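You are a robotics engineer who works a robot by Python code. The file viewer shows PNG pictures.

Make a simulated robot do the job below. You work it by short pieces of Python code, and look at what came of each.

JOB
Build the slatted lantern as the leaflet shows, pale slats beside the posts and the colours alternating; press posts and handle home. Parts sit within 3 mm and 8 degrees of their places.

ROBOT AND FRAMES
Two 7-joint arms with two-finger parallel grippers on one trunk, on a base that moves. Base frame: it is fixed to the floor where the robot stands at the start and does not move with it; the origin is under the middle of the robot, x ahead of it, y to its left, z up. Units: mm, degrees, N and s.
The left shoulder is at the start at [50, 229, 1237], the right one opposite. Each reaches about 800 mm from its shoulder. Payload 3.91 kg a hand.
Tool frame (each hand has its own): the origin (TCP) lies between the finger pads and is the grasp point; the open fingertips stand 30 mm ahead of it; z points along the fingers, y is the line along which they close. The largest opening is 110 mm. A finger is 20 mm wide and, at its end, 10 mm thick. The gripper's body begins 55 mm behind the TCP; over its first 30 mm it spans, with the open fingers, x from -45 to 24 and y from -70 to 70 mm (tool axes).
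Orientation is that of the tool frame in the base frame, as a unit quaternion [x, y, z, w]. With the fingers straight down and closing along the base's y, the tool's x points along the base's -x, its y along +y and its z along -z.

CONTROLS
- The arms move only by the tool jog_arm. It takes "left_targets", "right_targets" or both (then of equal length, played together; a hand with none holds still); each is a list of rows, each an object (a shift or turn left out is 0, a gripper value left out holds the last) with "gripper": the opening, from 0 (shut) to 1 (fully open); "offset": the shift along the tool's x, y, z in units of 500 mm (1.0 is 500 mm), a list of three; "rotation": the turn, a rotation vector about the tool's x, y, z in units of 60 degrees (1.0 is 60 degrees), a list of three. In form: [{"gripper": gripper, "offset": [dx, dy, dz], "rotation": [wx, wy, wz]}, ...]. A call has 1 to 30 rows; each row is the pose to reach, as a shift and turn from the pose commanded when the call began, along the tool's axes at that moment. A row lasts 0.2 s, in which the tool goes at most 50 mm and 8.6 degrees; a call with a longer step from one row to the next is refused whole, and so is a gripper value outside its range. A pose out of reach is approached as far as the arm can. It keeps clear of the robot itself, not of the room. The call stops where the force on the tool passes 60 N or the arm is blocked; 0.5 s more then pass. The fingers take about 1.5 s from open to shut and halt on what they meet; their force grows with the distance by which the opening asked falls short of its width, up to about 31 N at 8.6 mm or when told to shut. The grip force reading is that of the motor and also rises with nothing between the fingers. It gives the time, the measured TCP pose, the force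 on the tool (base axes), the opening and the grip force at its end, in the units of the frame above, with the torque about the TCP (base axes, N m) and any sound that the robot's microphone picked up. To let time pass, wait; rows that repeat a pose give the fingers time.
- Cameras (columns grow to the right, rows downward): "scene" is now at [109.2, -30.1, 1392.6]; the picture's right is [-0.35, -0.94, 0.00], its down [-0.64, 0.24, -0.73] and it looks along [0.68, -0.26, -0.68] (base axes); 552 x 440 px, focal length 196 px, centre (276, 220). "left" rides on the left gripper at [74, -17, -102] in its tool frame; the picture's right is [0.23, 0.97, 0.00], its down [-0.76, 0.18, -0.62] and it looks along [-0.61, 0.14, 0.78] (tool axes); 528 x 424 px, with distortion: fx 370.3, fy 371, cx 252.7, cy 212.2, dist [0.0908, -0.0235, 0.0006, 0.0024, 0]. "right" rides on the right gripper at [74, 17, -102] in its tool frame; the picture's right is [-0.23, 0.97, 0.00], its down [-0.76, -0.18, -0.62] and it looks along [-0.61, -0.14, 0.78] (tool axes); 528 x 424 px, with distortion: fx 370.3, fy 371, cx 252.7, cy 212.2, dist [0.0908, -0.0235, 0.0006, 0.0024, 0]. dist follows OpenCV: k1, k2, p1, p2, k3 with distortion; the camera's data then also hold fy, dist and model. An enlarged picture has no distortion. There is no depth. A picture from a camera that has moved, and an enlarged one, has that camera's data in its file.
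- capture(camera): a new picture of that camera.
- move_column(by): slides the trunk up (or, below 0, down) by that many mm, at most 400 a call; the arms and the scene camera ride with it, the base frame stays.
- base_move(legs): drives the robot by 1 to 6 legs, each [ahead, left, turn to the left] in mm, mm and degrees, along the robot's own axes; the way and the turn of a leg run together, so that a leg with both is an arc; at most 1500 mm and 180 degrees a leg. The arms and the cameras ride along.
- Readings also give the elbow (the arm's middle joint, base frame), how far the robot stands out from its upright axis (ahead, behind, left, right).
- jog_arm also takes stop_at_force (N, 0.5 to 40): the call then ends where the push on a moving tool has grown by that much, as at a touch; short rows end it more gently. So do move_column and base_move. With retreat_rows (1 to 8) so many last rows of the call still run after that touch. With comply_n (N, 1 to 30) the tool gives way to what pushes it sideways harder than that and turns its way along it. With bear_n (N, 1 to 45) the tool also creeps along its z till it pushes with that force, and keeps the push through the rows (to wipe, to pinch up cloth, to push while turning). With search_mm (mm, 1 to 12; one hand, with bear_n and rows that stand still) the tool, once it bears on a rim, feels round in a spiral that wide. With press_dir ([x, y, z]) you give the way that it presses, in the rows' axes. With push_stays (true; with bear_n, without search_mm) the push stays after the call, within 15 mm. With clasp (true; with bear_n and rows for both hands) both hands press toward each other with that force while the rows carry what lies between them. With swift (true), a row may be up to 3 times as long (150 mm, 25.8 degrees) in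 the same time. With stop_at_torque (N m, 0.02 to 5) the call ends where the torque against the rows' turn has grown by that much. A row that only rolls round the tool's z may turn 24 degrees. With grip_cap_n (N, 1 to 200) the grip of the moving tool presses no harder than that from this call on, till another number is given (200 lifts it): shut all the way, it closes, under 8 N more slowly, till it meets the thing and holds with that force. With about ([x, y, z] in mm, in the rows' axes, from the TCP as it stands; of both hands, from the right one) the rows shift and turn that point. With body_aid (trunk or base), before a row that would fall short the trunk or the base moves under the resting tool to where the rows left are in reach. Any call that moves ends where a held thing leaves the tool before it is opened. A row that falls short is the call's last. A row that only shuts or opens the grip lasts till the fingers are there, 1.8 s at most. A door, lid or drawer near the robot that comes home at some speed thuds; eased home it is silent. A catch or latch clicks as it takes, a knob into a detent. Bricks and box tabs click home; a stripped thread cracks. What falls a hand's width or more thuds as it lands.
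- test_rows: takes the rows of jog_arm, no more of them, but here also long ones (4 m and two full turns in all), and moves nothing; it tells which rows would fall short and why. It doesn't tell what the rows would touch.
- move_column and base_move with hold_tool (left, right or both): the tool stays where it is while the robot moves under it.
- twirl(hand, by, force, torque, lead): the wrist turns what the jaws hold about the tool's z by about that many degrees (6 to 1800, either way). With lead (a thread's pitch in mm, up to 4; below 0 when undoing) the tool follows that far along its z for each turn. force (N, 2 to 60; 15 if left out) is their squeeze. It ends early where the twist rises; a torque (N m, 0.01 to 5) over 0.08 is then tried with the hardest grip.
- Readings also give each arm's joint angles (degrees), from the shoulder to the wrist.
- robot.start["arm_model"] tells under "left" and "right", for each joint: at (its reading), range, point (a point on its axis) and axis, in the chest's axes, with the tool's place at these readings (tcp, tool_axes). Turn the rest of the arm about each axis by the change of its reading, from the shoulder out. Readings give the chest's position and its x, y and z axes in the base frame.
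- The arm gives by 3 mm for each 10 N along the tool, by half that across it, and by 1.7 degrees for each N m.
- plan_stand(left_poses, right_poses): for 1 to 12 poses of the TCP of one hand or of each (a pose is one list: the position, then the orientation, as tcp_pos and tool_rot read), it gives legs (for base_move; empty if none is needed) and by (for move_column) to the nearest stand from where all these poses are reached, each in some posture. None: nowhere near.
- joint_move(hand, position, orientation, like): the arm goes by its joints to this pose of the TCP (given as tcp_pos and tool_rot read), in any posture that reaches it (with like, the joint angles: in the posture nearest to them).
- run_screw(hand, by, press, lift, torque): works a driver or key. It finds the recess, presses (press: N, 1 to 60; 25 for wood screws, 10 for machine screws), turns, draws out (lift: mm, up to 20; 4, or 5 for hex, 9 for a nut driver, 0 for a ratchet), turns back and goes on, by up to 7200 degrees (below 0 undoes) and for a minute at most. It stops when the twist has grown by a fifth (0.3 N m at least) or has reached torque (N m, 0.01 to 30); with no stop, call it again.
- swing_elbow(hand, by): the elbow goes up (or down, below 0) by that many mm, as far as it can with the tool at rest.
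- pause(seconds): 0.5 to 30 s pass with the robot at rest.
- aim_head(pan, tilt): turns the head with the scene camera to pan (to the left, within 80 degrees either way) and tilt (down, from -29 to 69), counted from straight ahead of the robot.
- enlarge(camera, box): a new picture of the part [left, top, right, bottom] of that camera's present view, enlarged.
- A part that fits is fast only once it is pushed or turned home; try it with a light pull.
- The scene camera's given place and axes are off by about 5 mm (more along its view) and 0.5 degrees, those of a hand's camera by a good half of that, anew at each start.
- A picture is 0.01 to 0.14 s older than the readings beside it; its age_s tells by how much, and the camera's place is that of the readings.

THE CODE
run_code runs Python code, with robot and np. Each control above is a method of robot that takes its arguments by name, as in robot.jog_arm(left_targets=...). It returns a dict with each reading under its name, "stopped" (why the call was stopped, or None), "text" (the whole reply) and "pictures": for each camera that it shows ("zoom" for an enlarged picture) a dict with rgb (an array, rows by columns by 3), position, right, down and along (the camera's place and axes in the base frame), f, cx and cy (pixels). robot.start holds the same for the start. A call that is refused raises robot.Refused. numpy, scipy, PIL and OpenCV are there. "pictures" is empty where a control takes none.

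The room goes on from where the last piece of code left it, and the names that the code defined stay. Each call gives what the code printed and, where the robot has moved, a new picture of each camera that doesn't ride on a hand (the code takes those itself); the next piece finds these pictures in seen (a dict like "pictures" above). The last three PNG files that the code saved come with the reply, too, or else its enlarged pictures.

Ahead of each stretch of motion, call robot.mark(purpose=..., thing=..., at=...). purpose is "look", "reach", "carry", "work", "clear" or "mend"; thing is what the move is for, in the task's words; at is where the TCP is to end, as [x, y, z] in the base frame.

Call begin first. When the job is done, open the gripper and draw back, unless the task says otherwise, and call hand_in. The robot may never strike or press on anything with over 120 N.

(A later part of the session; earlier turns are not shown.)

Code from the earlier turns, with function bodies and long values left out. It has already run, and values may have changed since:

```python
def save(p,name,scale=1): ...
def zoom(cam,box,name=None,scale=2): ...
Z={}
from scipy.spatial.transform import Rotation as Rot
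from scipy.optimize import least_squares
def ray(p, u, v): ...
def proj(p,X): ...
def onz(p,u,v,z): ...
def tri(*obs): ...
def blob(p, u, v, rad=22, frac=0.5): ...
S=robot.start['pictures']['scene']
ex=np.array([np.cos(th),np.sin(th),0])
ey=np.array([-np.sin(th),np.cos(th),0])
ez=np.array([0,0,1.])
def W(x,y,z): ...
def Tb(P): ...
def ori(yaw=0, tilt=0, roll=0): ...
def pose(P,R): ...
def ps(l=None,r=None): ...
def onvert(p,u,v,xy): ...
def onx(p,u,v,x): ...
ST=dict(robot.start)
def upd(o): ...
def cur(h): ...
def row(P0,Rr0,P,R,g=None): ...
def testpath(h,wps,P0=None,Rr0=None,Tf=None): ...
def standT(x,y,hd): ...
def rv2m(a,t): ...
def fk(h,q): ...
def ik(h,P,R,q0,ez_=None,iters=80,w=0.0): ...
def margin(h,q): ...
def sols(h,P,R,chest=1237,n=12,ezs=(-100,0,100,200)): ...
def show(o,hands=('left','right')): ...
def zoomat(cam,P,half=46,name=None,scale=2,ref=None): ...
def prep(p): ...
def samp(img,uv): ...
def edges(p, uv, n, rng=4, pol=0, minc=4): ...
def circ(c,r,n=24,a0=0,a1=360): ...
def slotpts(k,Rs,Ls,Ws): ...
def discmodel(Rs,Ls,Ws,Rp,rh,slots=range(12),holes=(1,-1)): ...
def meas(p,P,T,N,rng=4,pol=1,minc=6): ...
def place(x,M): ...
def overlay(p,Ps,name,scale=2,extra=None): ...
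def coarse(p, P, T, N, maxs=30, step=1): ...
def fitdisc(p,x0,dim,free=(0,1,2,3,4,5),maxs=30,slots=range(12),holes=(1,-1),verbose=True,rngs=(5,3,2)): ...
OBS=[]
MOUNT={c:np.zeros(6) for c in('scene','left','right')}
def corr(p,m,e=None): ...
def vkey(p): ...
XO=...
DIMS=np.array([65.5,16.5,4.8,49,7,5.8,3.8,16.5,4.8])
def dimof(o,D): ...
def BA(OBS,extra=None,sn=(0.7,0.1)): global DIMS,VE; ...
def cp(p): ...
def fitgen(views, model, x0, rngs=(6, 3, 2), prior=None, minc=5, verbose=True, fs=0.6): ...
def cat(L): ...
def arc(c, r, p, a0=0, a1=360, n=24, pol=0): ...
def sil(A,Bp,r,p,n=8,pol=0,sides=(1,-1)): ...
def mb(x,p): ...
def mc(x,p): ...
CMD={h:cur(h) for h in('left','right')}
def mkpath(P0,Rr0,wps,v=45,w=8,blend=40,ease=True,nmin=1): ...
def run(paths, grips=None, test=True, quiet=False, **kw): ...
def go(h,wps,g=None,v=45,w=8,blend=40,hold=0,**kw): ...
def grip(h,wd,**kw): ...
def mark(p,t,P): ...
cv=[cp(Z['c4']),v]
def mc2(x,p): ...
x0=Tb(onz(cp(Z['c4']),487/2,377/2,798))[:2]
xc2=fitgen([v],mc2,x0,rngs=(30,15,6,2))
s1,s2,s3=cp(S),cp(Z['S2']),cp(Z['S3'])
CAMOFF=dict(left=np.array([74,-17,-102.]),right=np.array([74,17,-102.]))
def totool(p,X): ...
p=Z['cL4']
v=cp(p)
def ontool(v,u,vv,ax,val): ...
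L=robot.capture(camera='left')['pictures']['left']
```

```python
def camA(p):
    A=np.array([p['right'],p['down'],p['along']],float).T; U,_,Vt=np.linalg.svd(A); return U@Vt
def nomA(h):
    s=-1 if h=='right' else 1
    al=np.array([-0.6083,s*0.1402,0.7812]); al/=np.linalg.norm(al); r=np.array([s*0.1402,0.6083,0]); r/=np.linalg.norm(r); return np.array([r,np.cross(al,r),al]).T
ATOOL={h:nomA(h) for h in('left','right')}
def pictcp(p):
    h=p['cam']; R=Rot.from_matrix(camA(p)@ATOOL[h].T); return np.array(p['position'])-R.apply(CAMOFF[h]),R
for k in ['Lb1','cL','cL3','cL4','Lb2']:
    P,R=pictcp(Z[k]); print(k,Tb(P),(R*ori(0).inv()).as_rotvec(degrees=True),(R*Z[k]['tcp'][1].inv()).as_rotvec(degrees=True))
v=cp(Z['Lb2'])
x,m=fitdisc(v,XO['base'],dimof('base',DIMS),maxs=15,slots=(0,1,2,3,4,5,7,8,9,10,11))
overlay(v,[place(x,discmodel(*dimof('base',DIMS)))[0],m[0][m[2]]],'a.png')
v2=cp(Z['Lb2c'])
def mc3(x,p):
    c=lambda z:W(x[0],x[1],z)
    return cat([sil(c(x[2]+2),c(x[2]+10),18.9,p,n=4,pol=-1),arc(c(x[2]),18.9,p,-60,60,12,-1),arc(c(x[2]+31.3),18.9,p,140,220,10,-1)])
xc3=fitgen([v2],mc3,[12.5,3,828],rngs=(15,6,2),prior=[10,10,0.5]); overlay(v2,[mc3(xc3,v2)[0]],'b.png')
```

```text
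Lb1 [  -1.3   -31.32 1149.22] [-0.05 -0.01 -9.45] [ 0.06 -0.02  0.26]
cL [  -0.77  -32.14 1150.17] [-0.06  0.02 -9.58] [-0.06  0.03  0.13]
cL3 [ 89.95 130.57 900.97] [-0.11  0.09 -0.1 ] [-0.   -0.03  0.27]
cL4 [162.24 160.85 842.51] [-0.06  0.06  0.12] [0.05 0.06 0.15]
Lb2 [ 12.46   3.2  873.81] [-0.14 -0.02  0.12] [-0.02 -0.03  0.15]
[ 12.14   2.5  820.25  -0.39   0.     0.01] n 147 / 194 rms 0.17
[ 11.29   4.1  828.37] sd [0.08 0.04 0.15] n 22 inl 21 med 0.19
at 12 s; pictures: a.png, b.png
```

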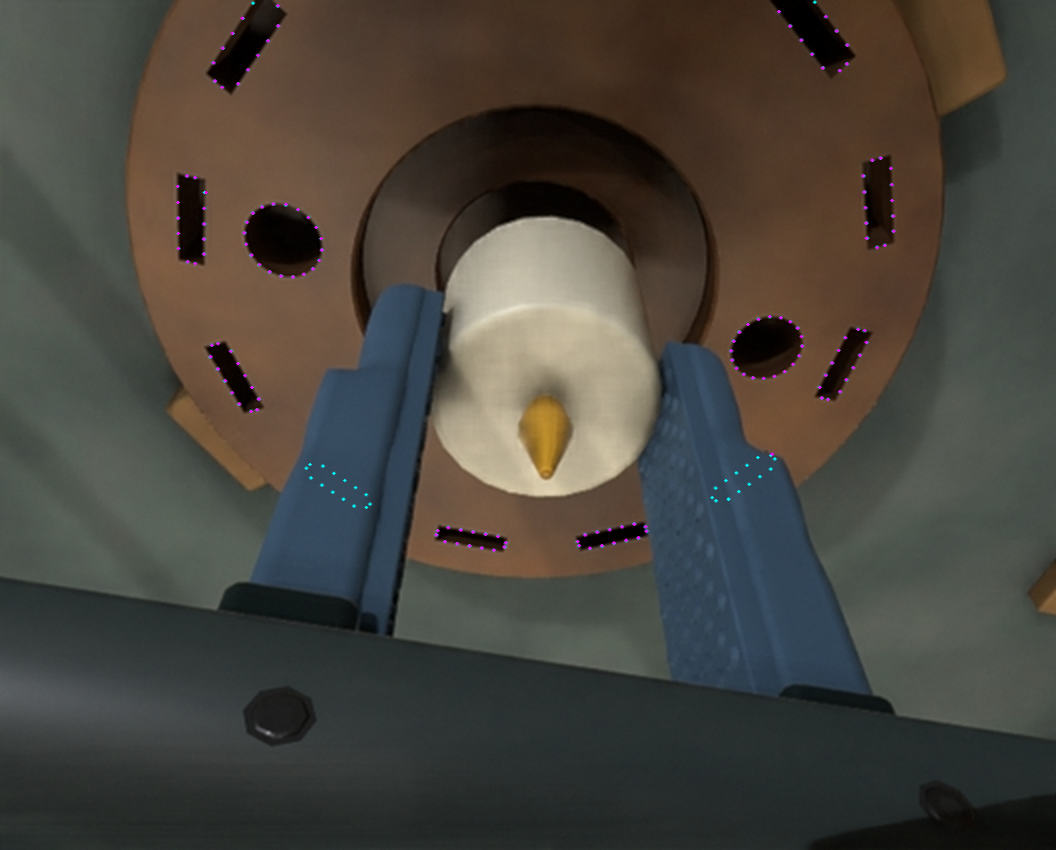

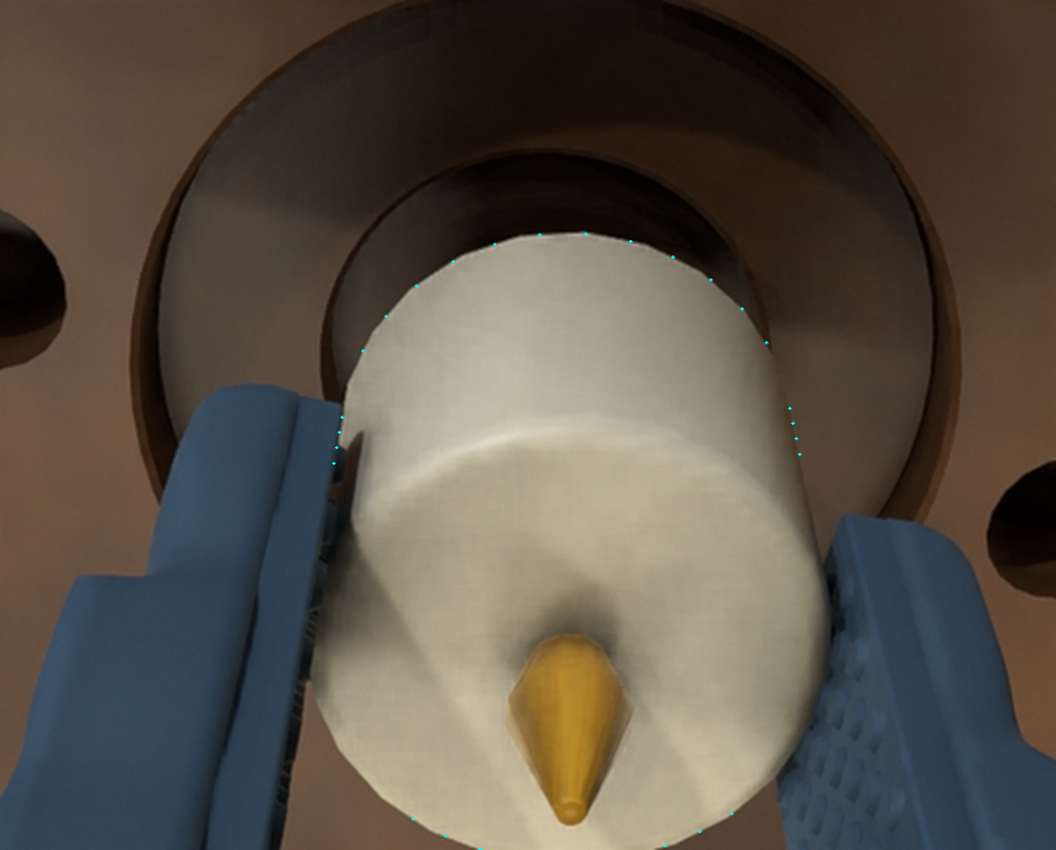

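```python
OBS.append(('Lb2','base',m))
def dT(x,y,z): return x*ex+y*ey+z*ez
def rel(h,x=0,y=0,z=0,R=None): return (CMD[h][0]+dT(x,y,z),CMD[h][1] if R is None else R)
o=go('left',[rel('left',0.85,-1.6,-10),rel('left',0.85,-1.6,-28)],v=5,blend=4,stop_at_force=3)
Z['Lb3']=zoomat('left',W(12,2,815),half=230,name='a.png')
```

```text
t=13.7 stopped=stopped in row 7 (left hand): the force on the tool changed by as much as was asked; the commanded pose now lies on the row's line, as far along as the tool got
 left: T[ 14.31   0.8  851.5 ] F[0.2 0.7 0.4] Tq[-0.02 -0.01  0.  ] w=36.5 g=12.9 q=[  88.   17. -125.   93.  -94.   55.  -93.] el=[ -20.  241. 1216.]
 | left joints allow a turn about the tool's z of: [80.0, -270.0] | stopped in row 7 (left hand): the force on the tool changed by as much as was asked; the commanded pose now lies on the row's line, as far along as the tool got
at 14 s; pictures: scene, a.png
```

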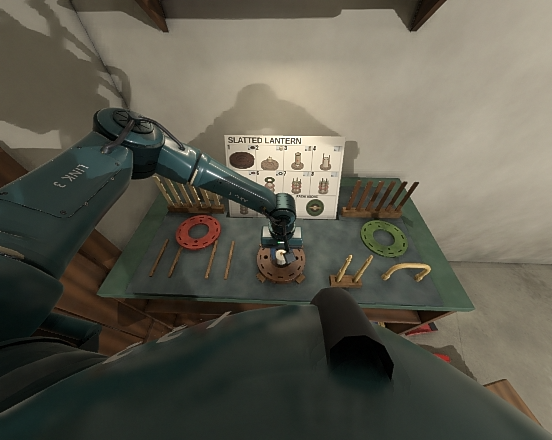

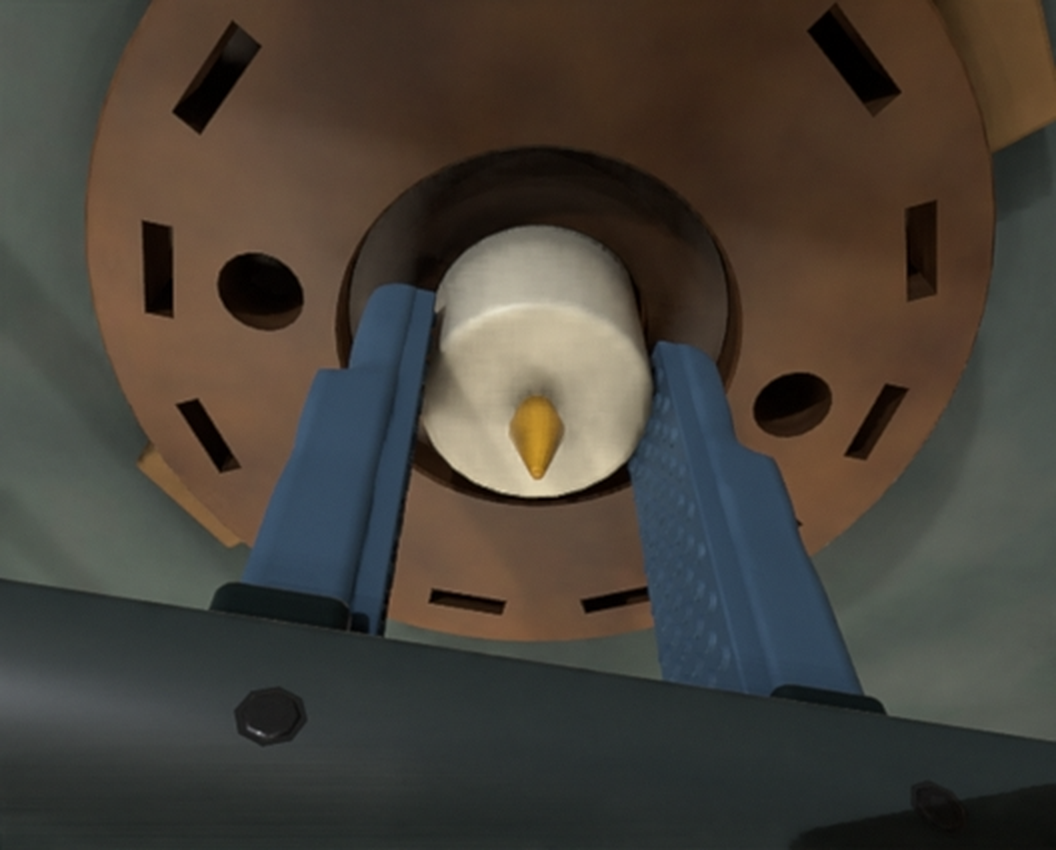

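```python
v=cp(Z['Lb3']); x,m=fitdisc(v,XO['base'],dimof('base',DIMS),maxs=10); OBS.append(('Lb3','base',m)); print(Tb(pictcp(Z['Lb3'])[0]))
Z['sh3']=zoomat('scene',W(280,320,890),half=46,name='a.png')
sv=[cp(Z['lt']),cp(Z['shade']),cp(Z['red3'])]
def msh(x,p):
    c=lambda z:W(x[0],x[1],z)
    if p is sv[2]: return arc(c(798),x[2],p,-50,0,6)
    return cat([arc(c(x[3]),x[2],p,100,270,16,-1)])
print(Tb(onz(sv[1],409/2,219/2,927)))
xs=fitgen(sv,msh,[313,288,33,927],rngs=(10,5,2),prior=[5,5,2,3]); overlay(sv[1],[msh(xs,sv[1])[0]],'b.png'); overlay(sv[2],[msh(xs,sv[2])[0]],'c.png')
```

```text
[ 13.66   2.91 821.09  -0.4    0.02   0.06] n 152 / 208 rms 0.18
[ 14.1    1.31 853.92]
[317.1  290.36 927.  ]
[323.59 290.71  34.67 924.82] sd [0.41 0.12 0.18 0.34] n 39 inl 38 med 0.12
at 14 s; pictures: a.png, b.png, c.png
```

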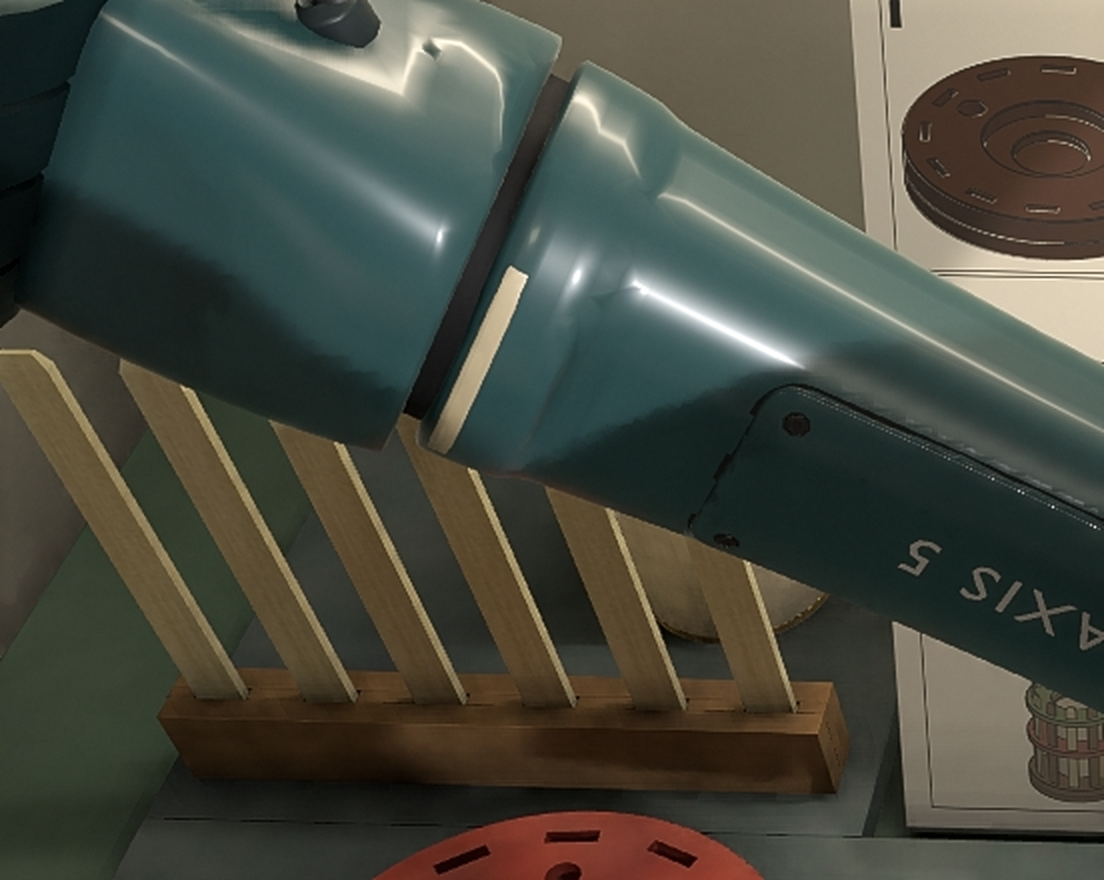

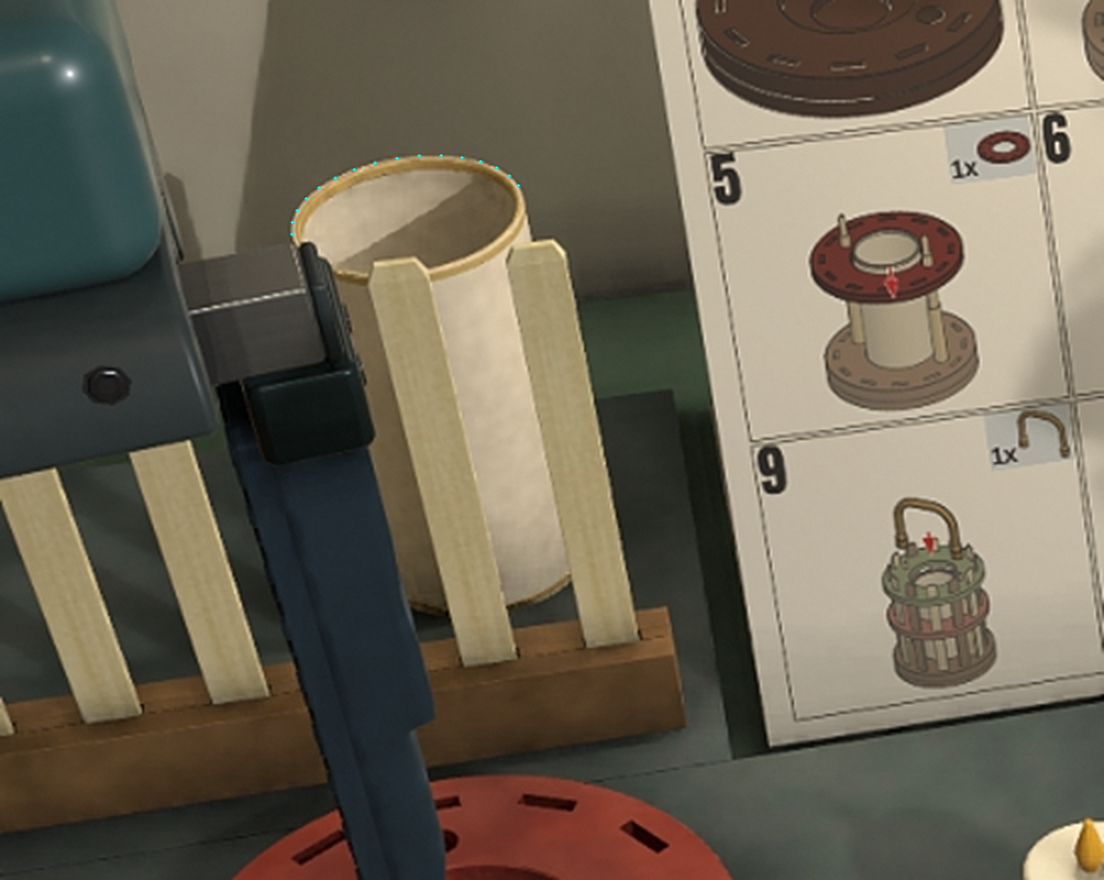

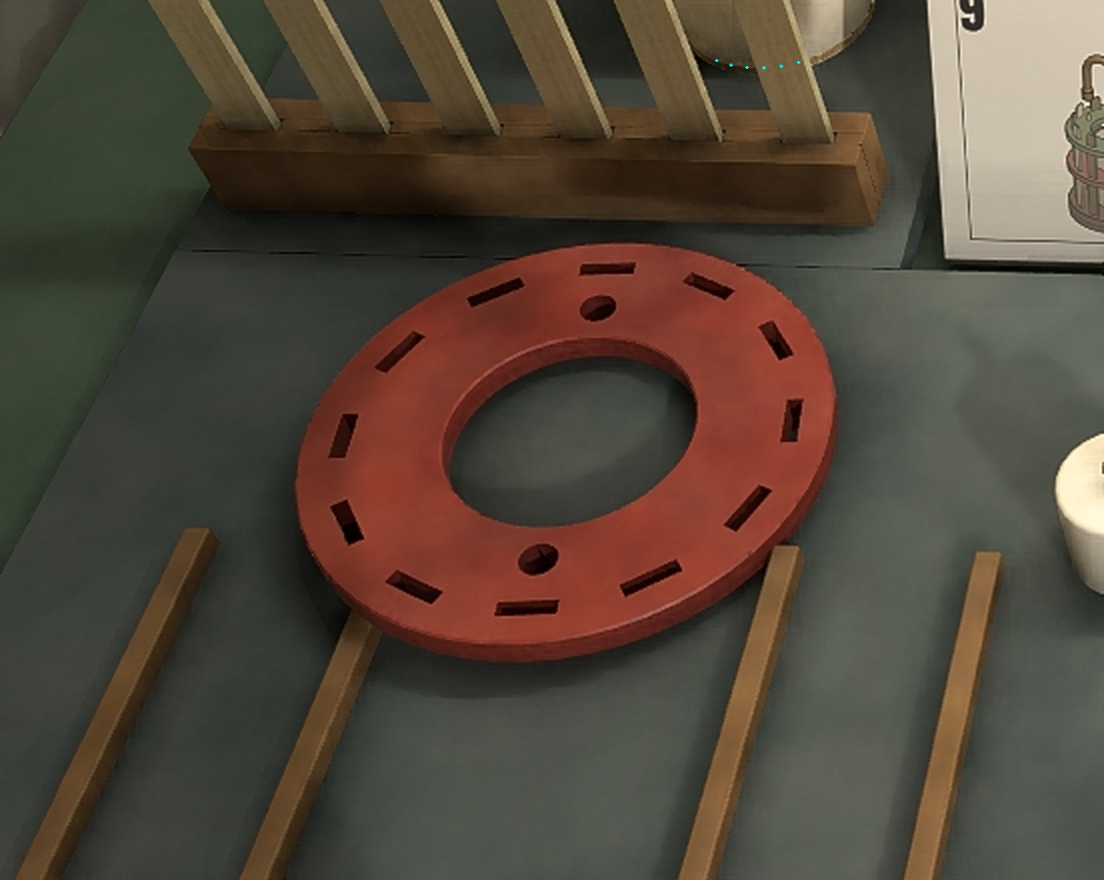

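```python
CMD['left']=(W(13.45,0.2,852.0),ori(0))
Rsh=ori(0,21); dsh=Rsh.apply([0,0,1])
G=W(323,291,914); Psh=G-22*dsh; print(Tb(Psh))
print(testpath('left',[(W(13,1,920),ori(0)),(W(130,275,1035),ori(0,14)),(Psh+dT(-25,0,90),Rsh),(Psh+dT(0,0,45),Rsh),(Psh,Rsh),(Psh+dT(0,0,182),Rsh),(W(120,285,1118),Rsh),(W(5,2,1030),Rsh),(W(5,2,945),Rsh)]))
mark('clear','candle',W(13,1,920))
o=grip('left',48,quiet=True)
mark('reach','shade',Psh)
p=mkpath(*CMD['left'],[(W(13.45,0.2,925),ori(0),32),(W(130,275,1035),ori(0,14)),(Psh+dT(-20,0,92),Rsh),(Psh+dT(0,0,48),Rsh,28)],blend=40)
o=run({'left':p},{'left':[48,48]+[92]*30},grip_cap_n=10) if len(p)>=32 else run({'left':p},{'left':([48,48]+[92]*30)[:len(p)]},grip_cap_n=10)
L=robot.capture(camera='left')['pictures']['left']; save(L,'L.png',1.5)
Z['shL']=zoomat('left',W(323,291,900),half=170,name='a.png')
Z['base4']=zoomat('scene',W(12,2,827),name='b.png')
```

```text
[315.12 291.   934.54]
every row is in reach
 | left joints allow a turn about the tool's z of: [80.0, -270.0]
 err left [ 0.06  1.11 -1.04] [-0.25 -0.12 -0.31]
t=17.9 stopped=None
 left: T[315.17 292.11 981.5 ] F[-0.4 -0.2  0. ] Tq[ 0.    0.   -0.02] w=91.4 g=0.1 q=[  90.   36. -113.   42.  -78.   55. -164.] el=[ -41.  341. 1232.]
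 | left joints allow a turn about the tool's z of: [0.0, -340.0]
at 18 s; pictures: scene, L.png, a.png, b.png
```

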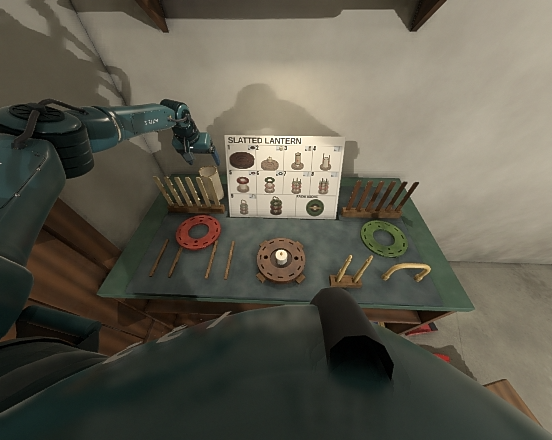

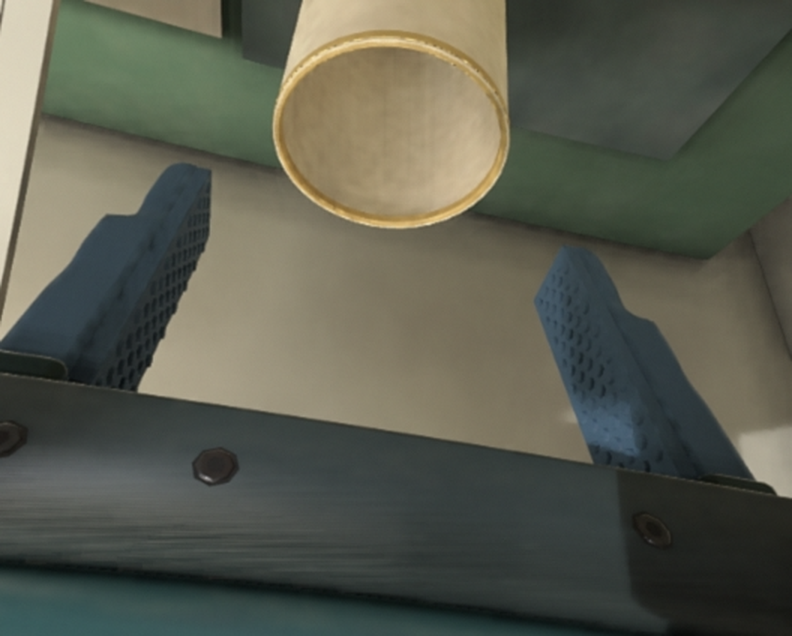

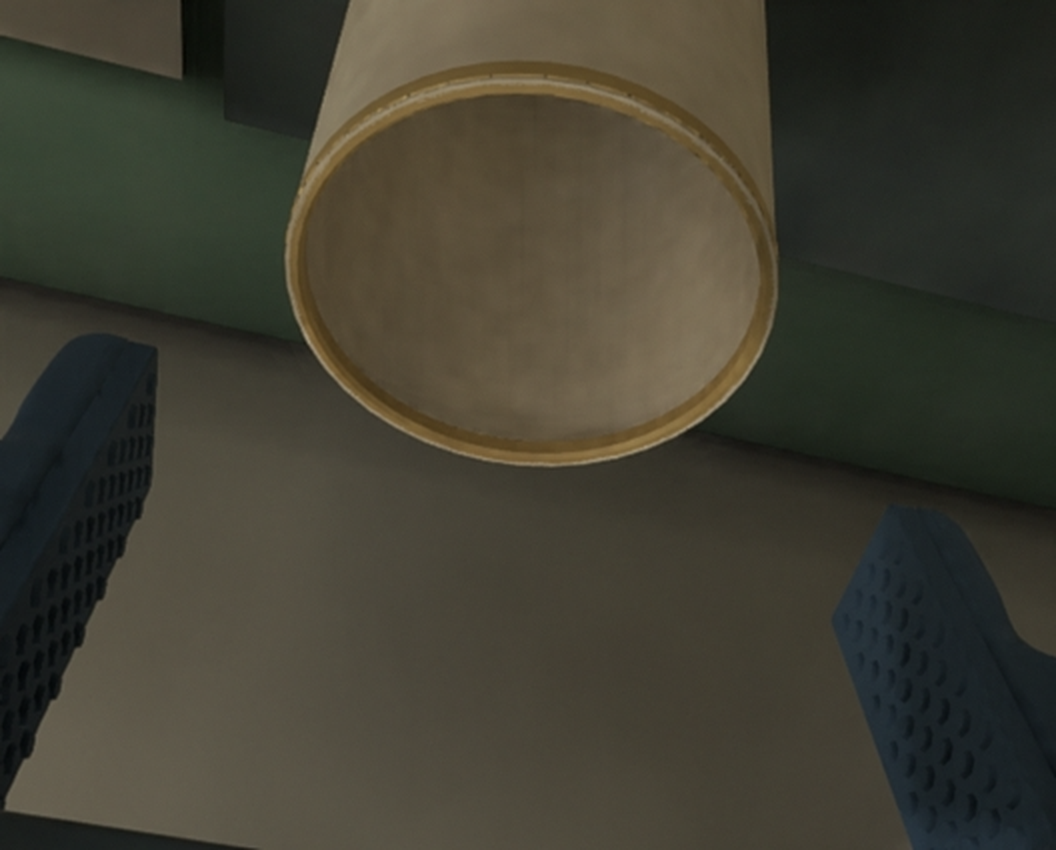

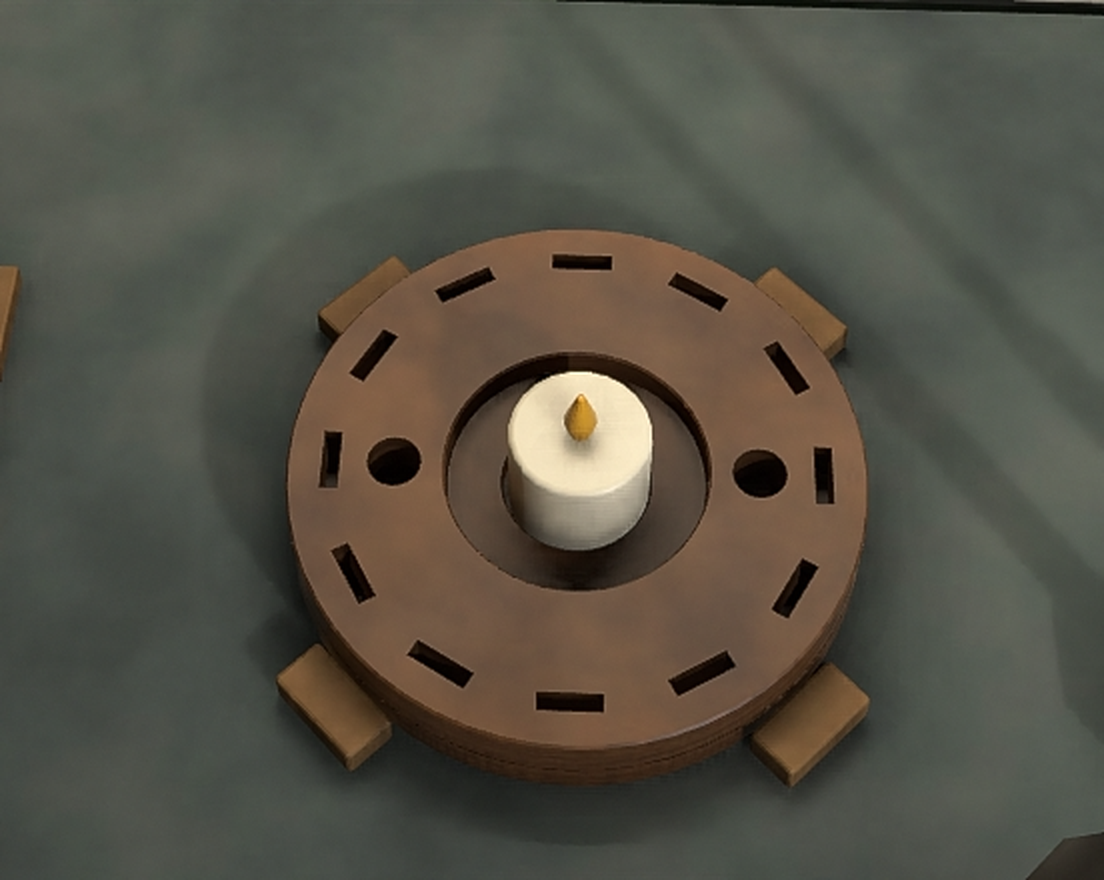

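```python
def withtcp(p,PR):
    h=p['cam']; q=dict(p); P,R=PR; A=R.as_matrix()@ATOOL[h]; q['position']=P+R.apply(CAMOFF[h]); q['right'],q['down'],q['along']=A.T; q['tcp']=PR
    return q
def cpc(p,PR=None): return corr(withtcp(p,PR or CMD[p['cam']]),MOUNT[p['cam']])
print(Tb(pictcp(Z['shL'])[0]),Tb(CMD['left'][0]),(pictcp(Z['shL'])[1]*CMD['left'][1].inv()).as_rotvec(degrees=True))
Z['sh4']=zoomat('scene',W(300,300,900),half=46)
sv=[cp(Z['shade']),cp(Z['sh4']),cpc(Z['shL'])]
def msh(x,p):
    c=lambda z:W(x[0],x[1],z)
    if p is sv[1]: return cat([arc(c(798),x[2],p,-50,0,6),arc(c(x[3]),x[2],p,100,270,16,-1)])
    if p is sv[2]: return cat([arc(c(x[3]),x[2],p,90,270,26,-1),sil(c(x[3]-50),c(x[3]-10),x[4],p,pol=-1)])
    return cat([arc(c(x[3]),x[2],p,100,270,16,-1)])
xs=fitgen(sv,msh,[323.5,290.7,34.6,925,34.5],rngs=(12,5,2),prior=[5,5,2,3,2]); overlay(sv[1],[msh(xs,sv[1])[0]],'b.png'); overlay(sv[2],[msh(xs,sv[2])[0]],'c.png')
xs2=fitgen(sv[2:],msh,xs,rngs=(5,2),prior=[5,5,0.1,3,2])
```

```text
[313.97 292.93 984.53] [315.12 291.   982.54] [-0.29  0.02 -0.06]
[320.94 290.04  33.94 926.74  34.01] sd [0.34 0.06 0.12 0.33 0.11] n 82 inl 72 med 0.2
[320.76 289.99  33.94 926.83  33.96] sd [0.5  0.08 0.1  0.46 0.16] n 47 inl 47 med 0.1
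at 18 s; pictures: b.png, c.png
```

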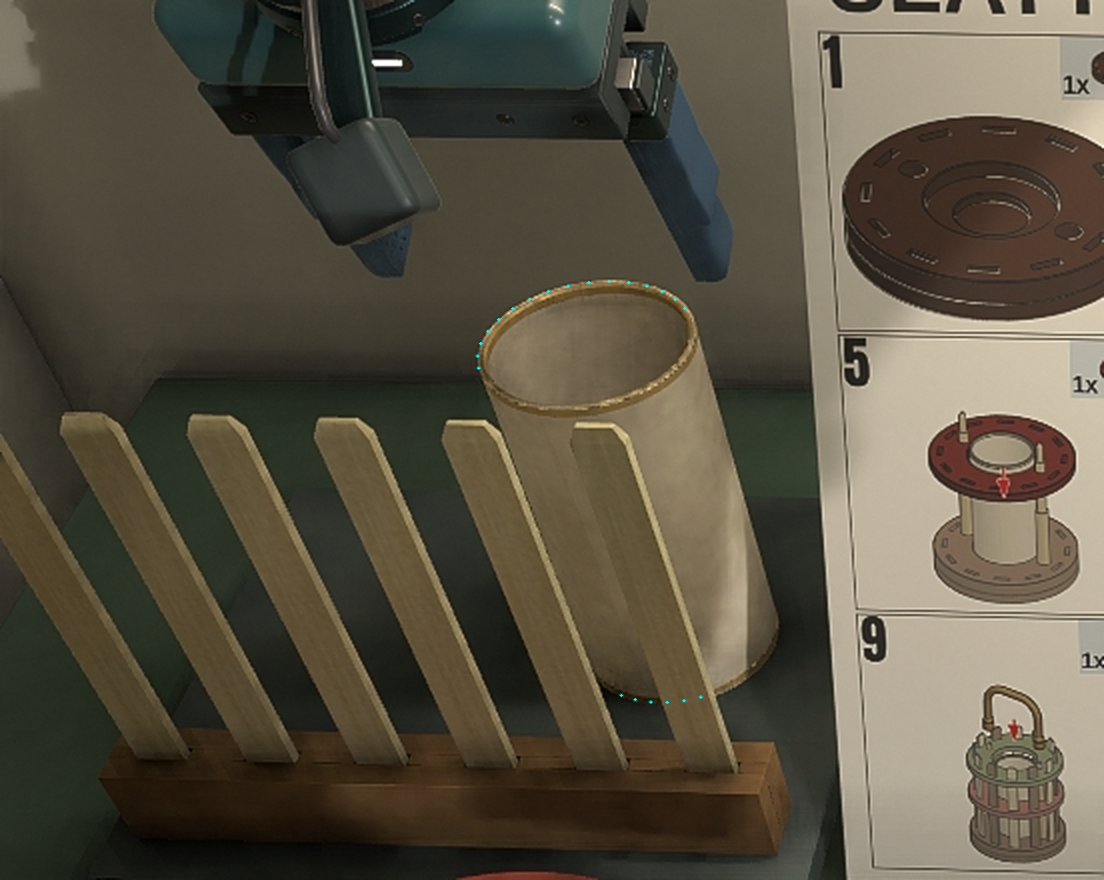

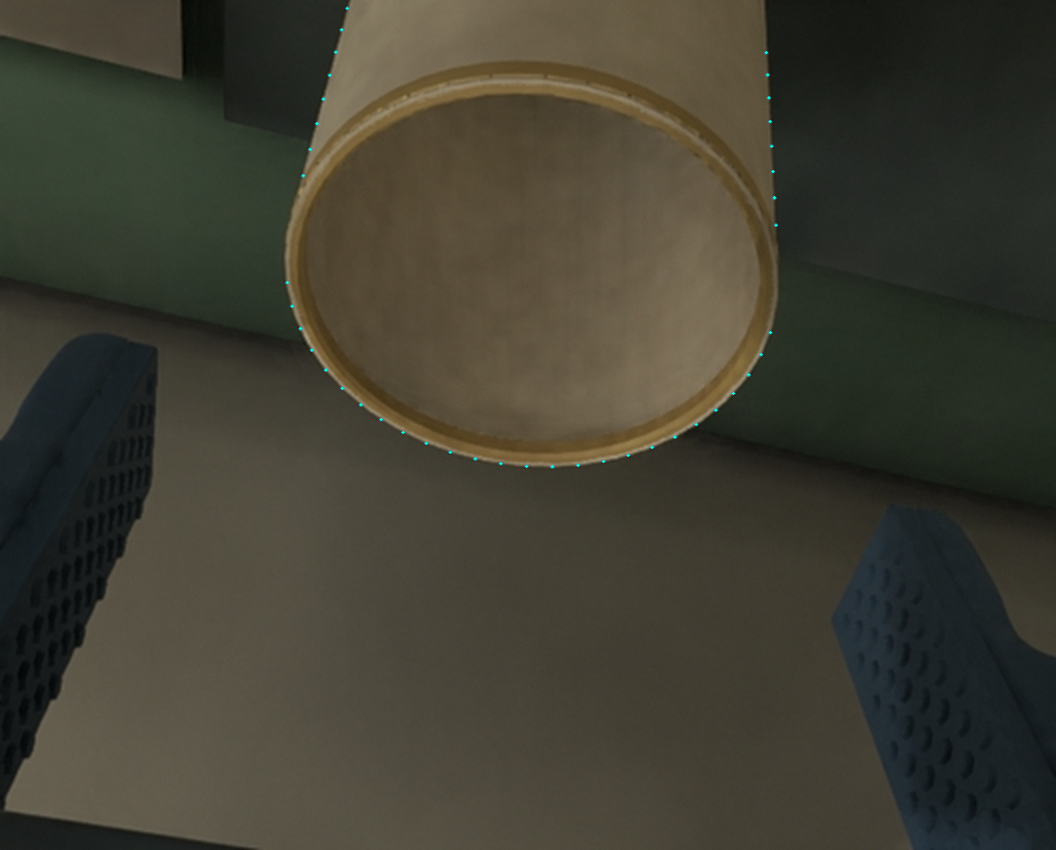

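```python
v=sv[1]; c=onz(v,779/2,854/2,798); hh=onvert(v,758/2,790/2,c); print(Tb(c),hh)
q=onz(v,712/2,768/2,hh[0]); print(Tb(q),onvert(v,598/2,425/2,q))
G=W(320.9,289.2,914); Psh=G-22*dsh
o=go('left',[(Psh,Rsh)],v=20,g=86)
Z['shL2']=zoomat('left',W(321,290,920),half=200,name='a.png'); Z['sh5']=zoomat('scene',W(300,300,930),half=46,name='b.png')
sv[2]=cpc(Z['shL2']); x=fitgen(sv[2:],msh,xs,rngs=(12,5,2),prior=[5,5,0.1,3,2])
```

```text
[215.99 232.28 798.  ] (np.float64(829.2715600182179), 0.3060864746629335)
[225.34 249.83 829.27] (np.float64(968.4232920293891), 0.10676543541607507)
 err left [-0.49  0.76  0.46] [-0.11 -0.13  0.18]
t=19.0 stopped=None
 left: T[312.52 289.96 935.  ] F[ 0.3 -0.4 -0.1] Tq[0.01 0.02 0.  ] w=86.2 g=0.2 q=[  84.   34. -112.   38.  -78.   50. -165.] el=[ -39.  330. 1202.]
 | left joints allow a turn about the tool's z of: [0.0, -340.0]
[320.39 291.16  33.94 925.73  34.03] sd [0.54 0.1  0.1  0.3  0.16] n 47 inl 47 med 0.12
at 19 s; pictures: scene, a.png, b.png
```

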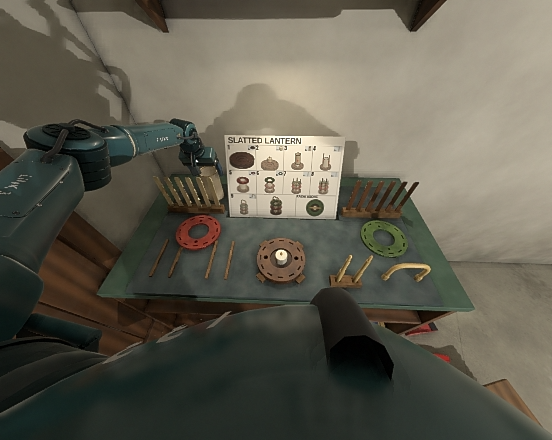

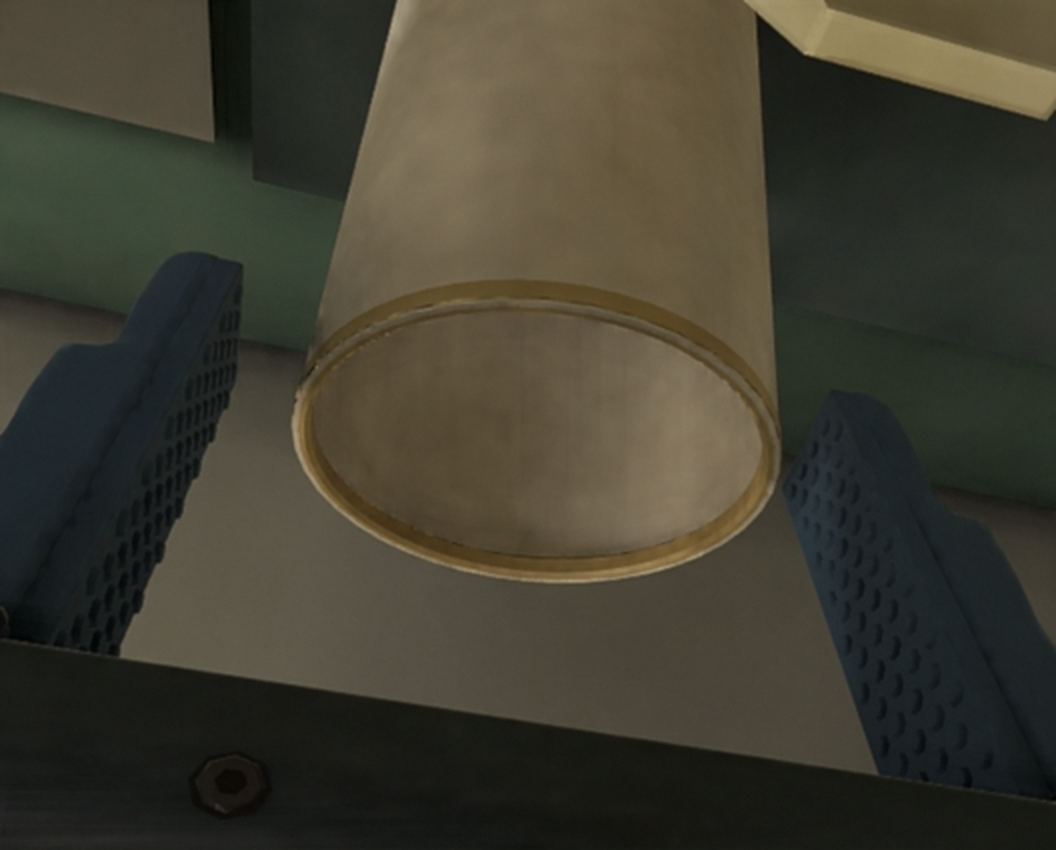

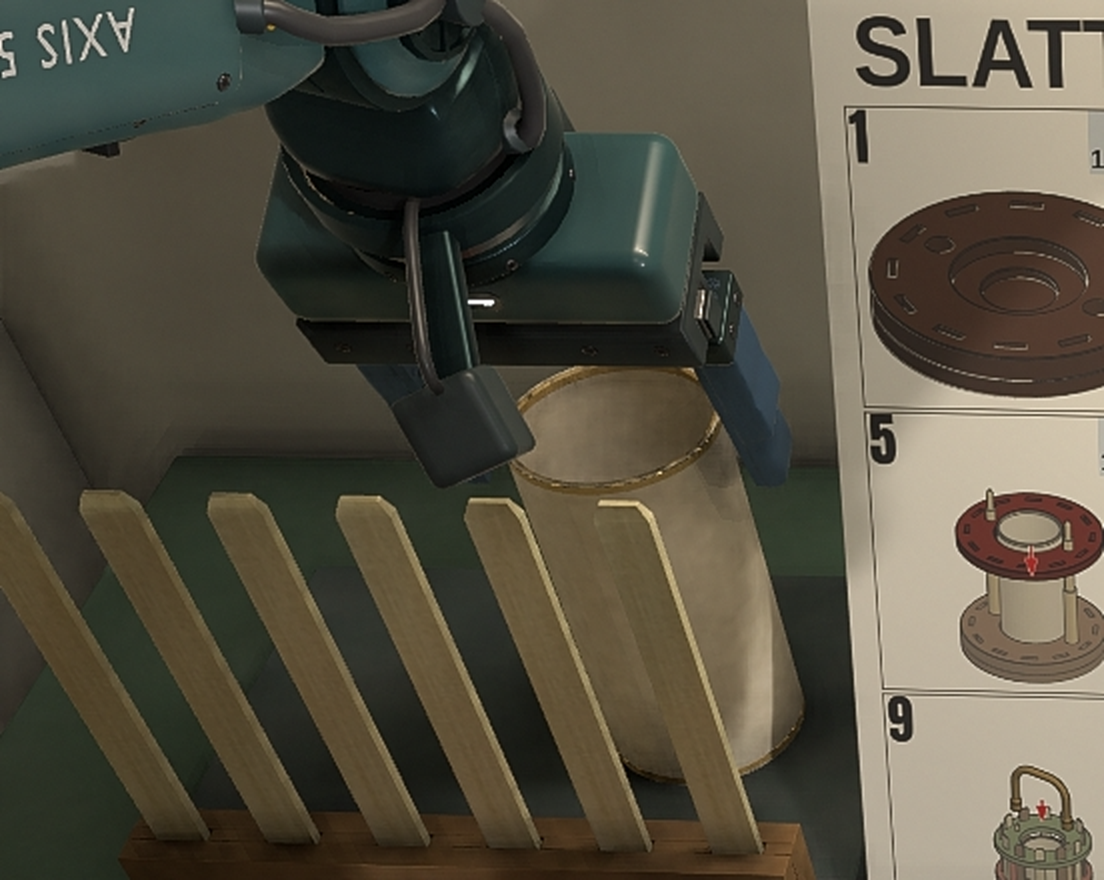

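```python
o=grip('left',0,grip_cap_n=12)
Z['shL3']=zoomat('left',W(321,290,920),half=200)
sv[2]=cpc(Z['shL3']); x=fitgen(sv[2:],msh,xs,rngs=(12,5,2),prior=[5,5,0.1,3,2])
assert 62<ST['left_gripper_width']<70
off=W(x[0],x[1],798)-Psh; print(off@ex,off@ey,off[2])
B0=W(*XO['base'][:3]); tg=B0-off
mark('carry','shade',tg+dT(0,0,-9))
o=go('left',[(Psh+dT(0,0,40),Rsh,30),(Psh+dT(-25,0,188),Rsh),(Psh+dT(-150,-5,188),Rsh),(tg+dT(0,0,75),Rsh),(tg+dT(0,0,8),Rsh,25)],blend=28)
L=robot.capture(camera='left')['pictures']['left']; save(L,'L.png',1.5)
Z['base5']=zoomat('scene',W(12,2,870),name='b.png')
```

```text
err left [-0.48  0.66  0.46] [-0.11 -0.13  0.18]
t=20.3 stopped=None
 left: T[312.54 289.86 935.  ] F[0. 0. 0.] Tq[-0.01  0.01 -0.01] w=68.0 g=12.0 q=[  84.   34. -112.   38.  -78.   50. -165.] el=[ -39.  330. 1202.]
 left_mean force: [0.04, 0.03, 0.13]
 right_mean force: [0.18, -0.06, -0.17]
 | left joints allow a turn about the tool's z of: [0.0, -340.0]
[320.51 290.2   33.94 925.89  34.02] sd [0.71 0.14 0.1  0.37 0.22] n 44 inl 43 med 0.29
7.49022939988293 1.0022954355267752 -136.53876938293843
 err left [-0.11 -0.82 -0.12] [-0.11 -0.13  0.18]
t=24.5 stopped=None
 left: T[  5.05  -0.07 964.3 ] F[-0.1  0.2  0.2] Tq[ 0.02 -0.02 -0.01] w=67.9 g=11.5 q=[ 102.   20. -121.  116. -114.   68.  -67.] el=[ -24.  262. 1290.]
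 | left joints allow a turn about the tool's z of: [110.0, -280.0]
at 24 s; pictures: scene, L.png, b.png
```

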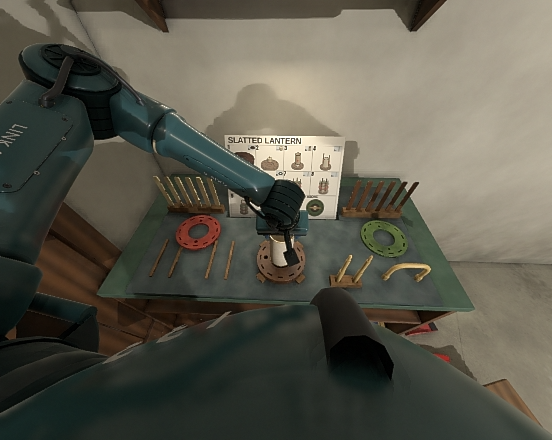

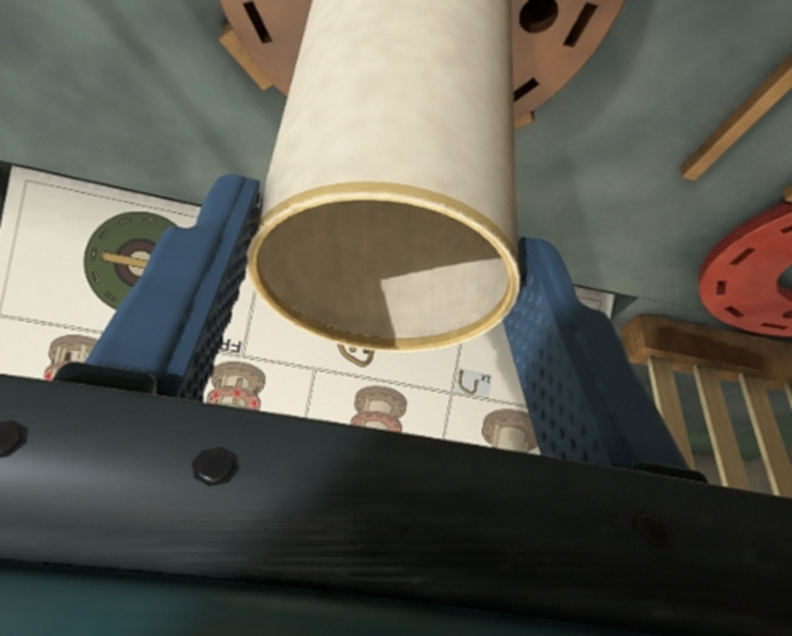

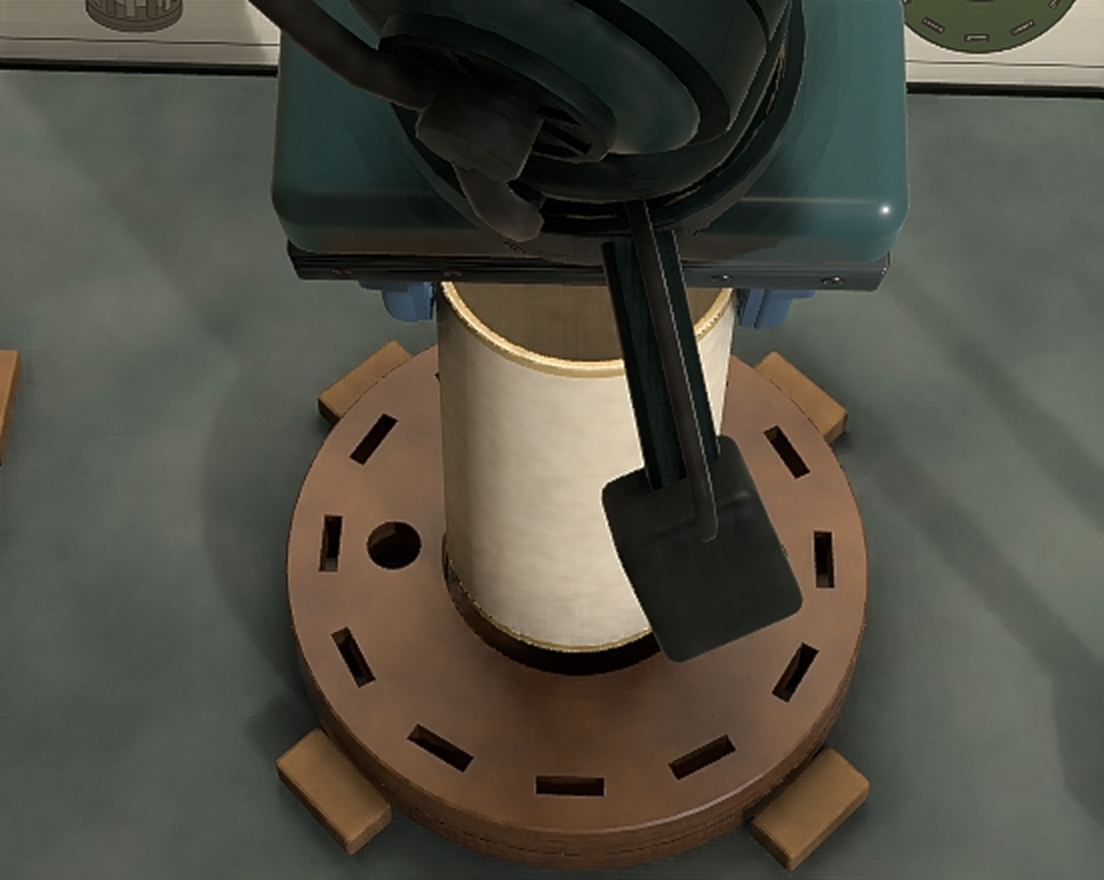

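```python
def register(v,items,rngs=(6,3,2),sig=(1.2,0.12),verbose=True,maxs=8):
    # items: list of (pose, model); returns picture with camera pose fitted to the discs
    Ms=cat([place(x,M) for x,M in items]); e=np.zeros(6)
    if maxs:
        s=coarse(v,*Ms,maxs); c=Ms[0].mean(0); z=(c-v['position'])@v['along']; e[:2]=-s*z/v['f']
    for rng in rngs:
        q,n,ok=meas(corr(v,e),*Ms,rng=rng)
        f=lambda y:np.r_[((proj(corr(v,y),Ms[0])-q)*n).sum(1)[ok],0.3*y/np.array([sig[0]]*3+[sig[1]]*3)]
        r=least_squares(f,e,loss='cauchy',f_scale=0.5); e=r.x
    res=np.zeros(len(ok)); res[ok]=r.fun[:-6]; ok&=np.abs(res)<1.2
    out=corr(v,e); out['m']=(q,n,ok); out['e']=e
    if verbose: print('reg',v['cam'],'shift',Tb(out['position'])-Tb(v['position']),e[3:],'n',ok.sum(),'rms',res[ok].std().round(2))
    return out
def DM(o,**k): return discmodel(*dimof(o,DIMS),**k)
vs=register(cp(Z['base5']),[(XO['base'],DM('base',slots=(2,3,4,5,6,7,8,9,10),holes=(1,)))])
Z['shL4']=zoomat('left',W(12,2,900),half=230)
vl=register(cpc(Z['shL4']),[(XO['base'],DM('base',slots=(1,2,3,10),holes=(1,)))])
def msh2(x,p):
    b=W(x[0],x[1],x[2]); ax=dT(x[3]/129,x[4]/129,1); ax/=np.linalg.norm(ax); t=b+129*ax
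    if p['cam']=='scene': return cat([arc(b,34,p,-75,25,14,-1),sil(b+10*ax,b+110*ax,34,p,sides=(-1,),pol=-1)])
    P,T,N,pol=arc(t,34,p,100,260,20,0); P[:,2]-=((P-t)@ax)
    return cat([(P,T,N,pol),sil(b+50*ax,b+115*ax,34,p,pol=-1)])
x=fitgen([vs,vl],msh2,[12.6,1.8,828,0,0],rngs=(8,4,2),prior=[5,5,1.5,3,3]); overlay(vs,[msh2(x,vs)[0]],'a.png'); overlay(vl,[msh2(x,vl)[0]],'b.png')
```

```text
reg scene shift [-0.25  0.17 -0.18] [ 0.   -0.04  0.02] n 146 rms 0.14
reg left shift [ 0.12 -0.54  2.02] [-0.06  0.03 -0.45] n 50 rms 0.1
[ 13.42   1.66 827.07   2.51  -1.2 ] sd [0.16 0.21 0.17 0.38 0.33] n 53 inl 43 med 0.42
at 24 s; pictures: a.png, b.png
```

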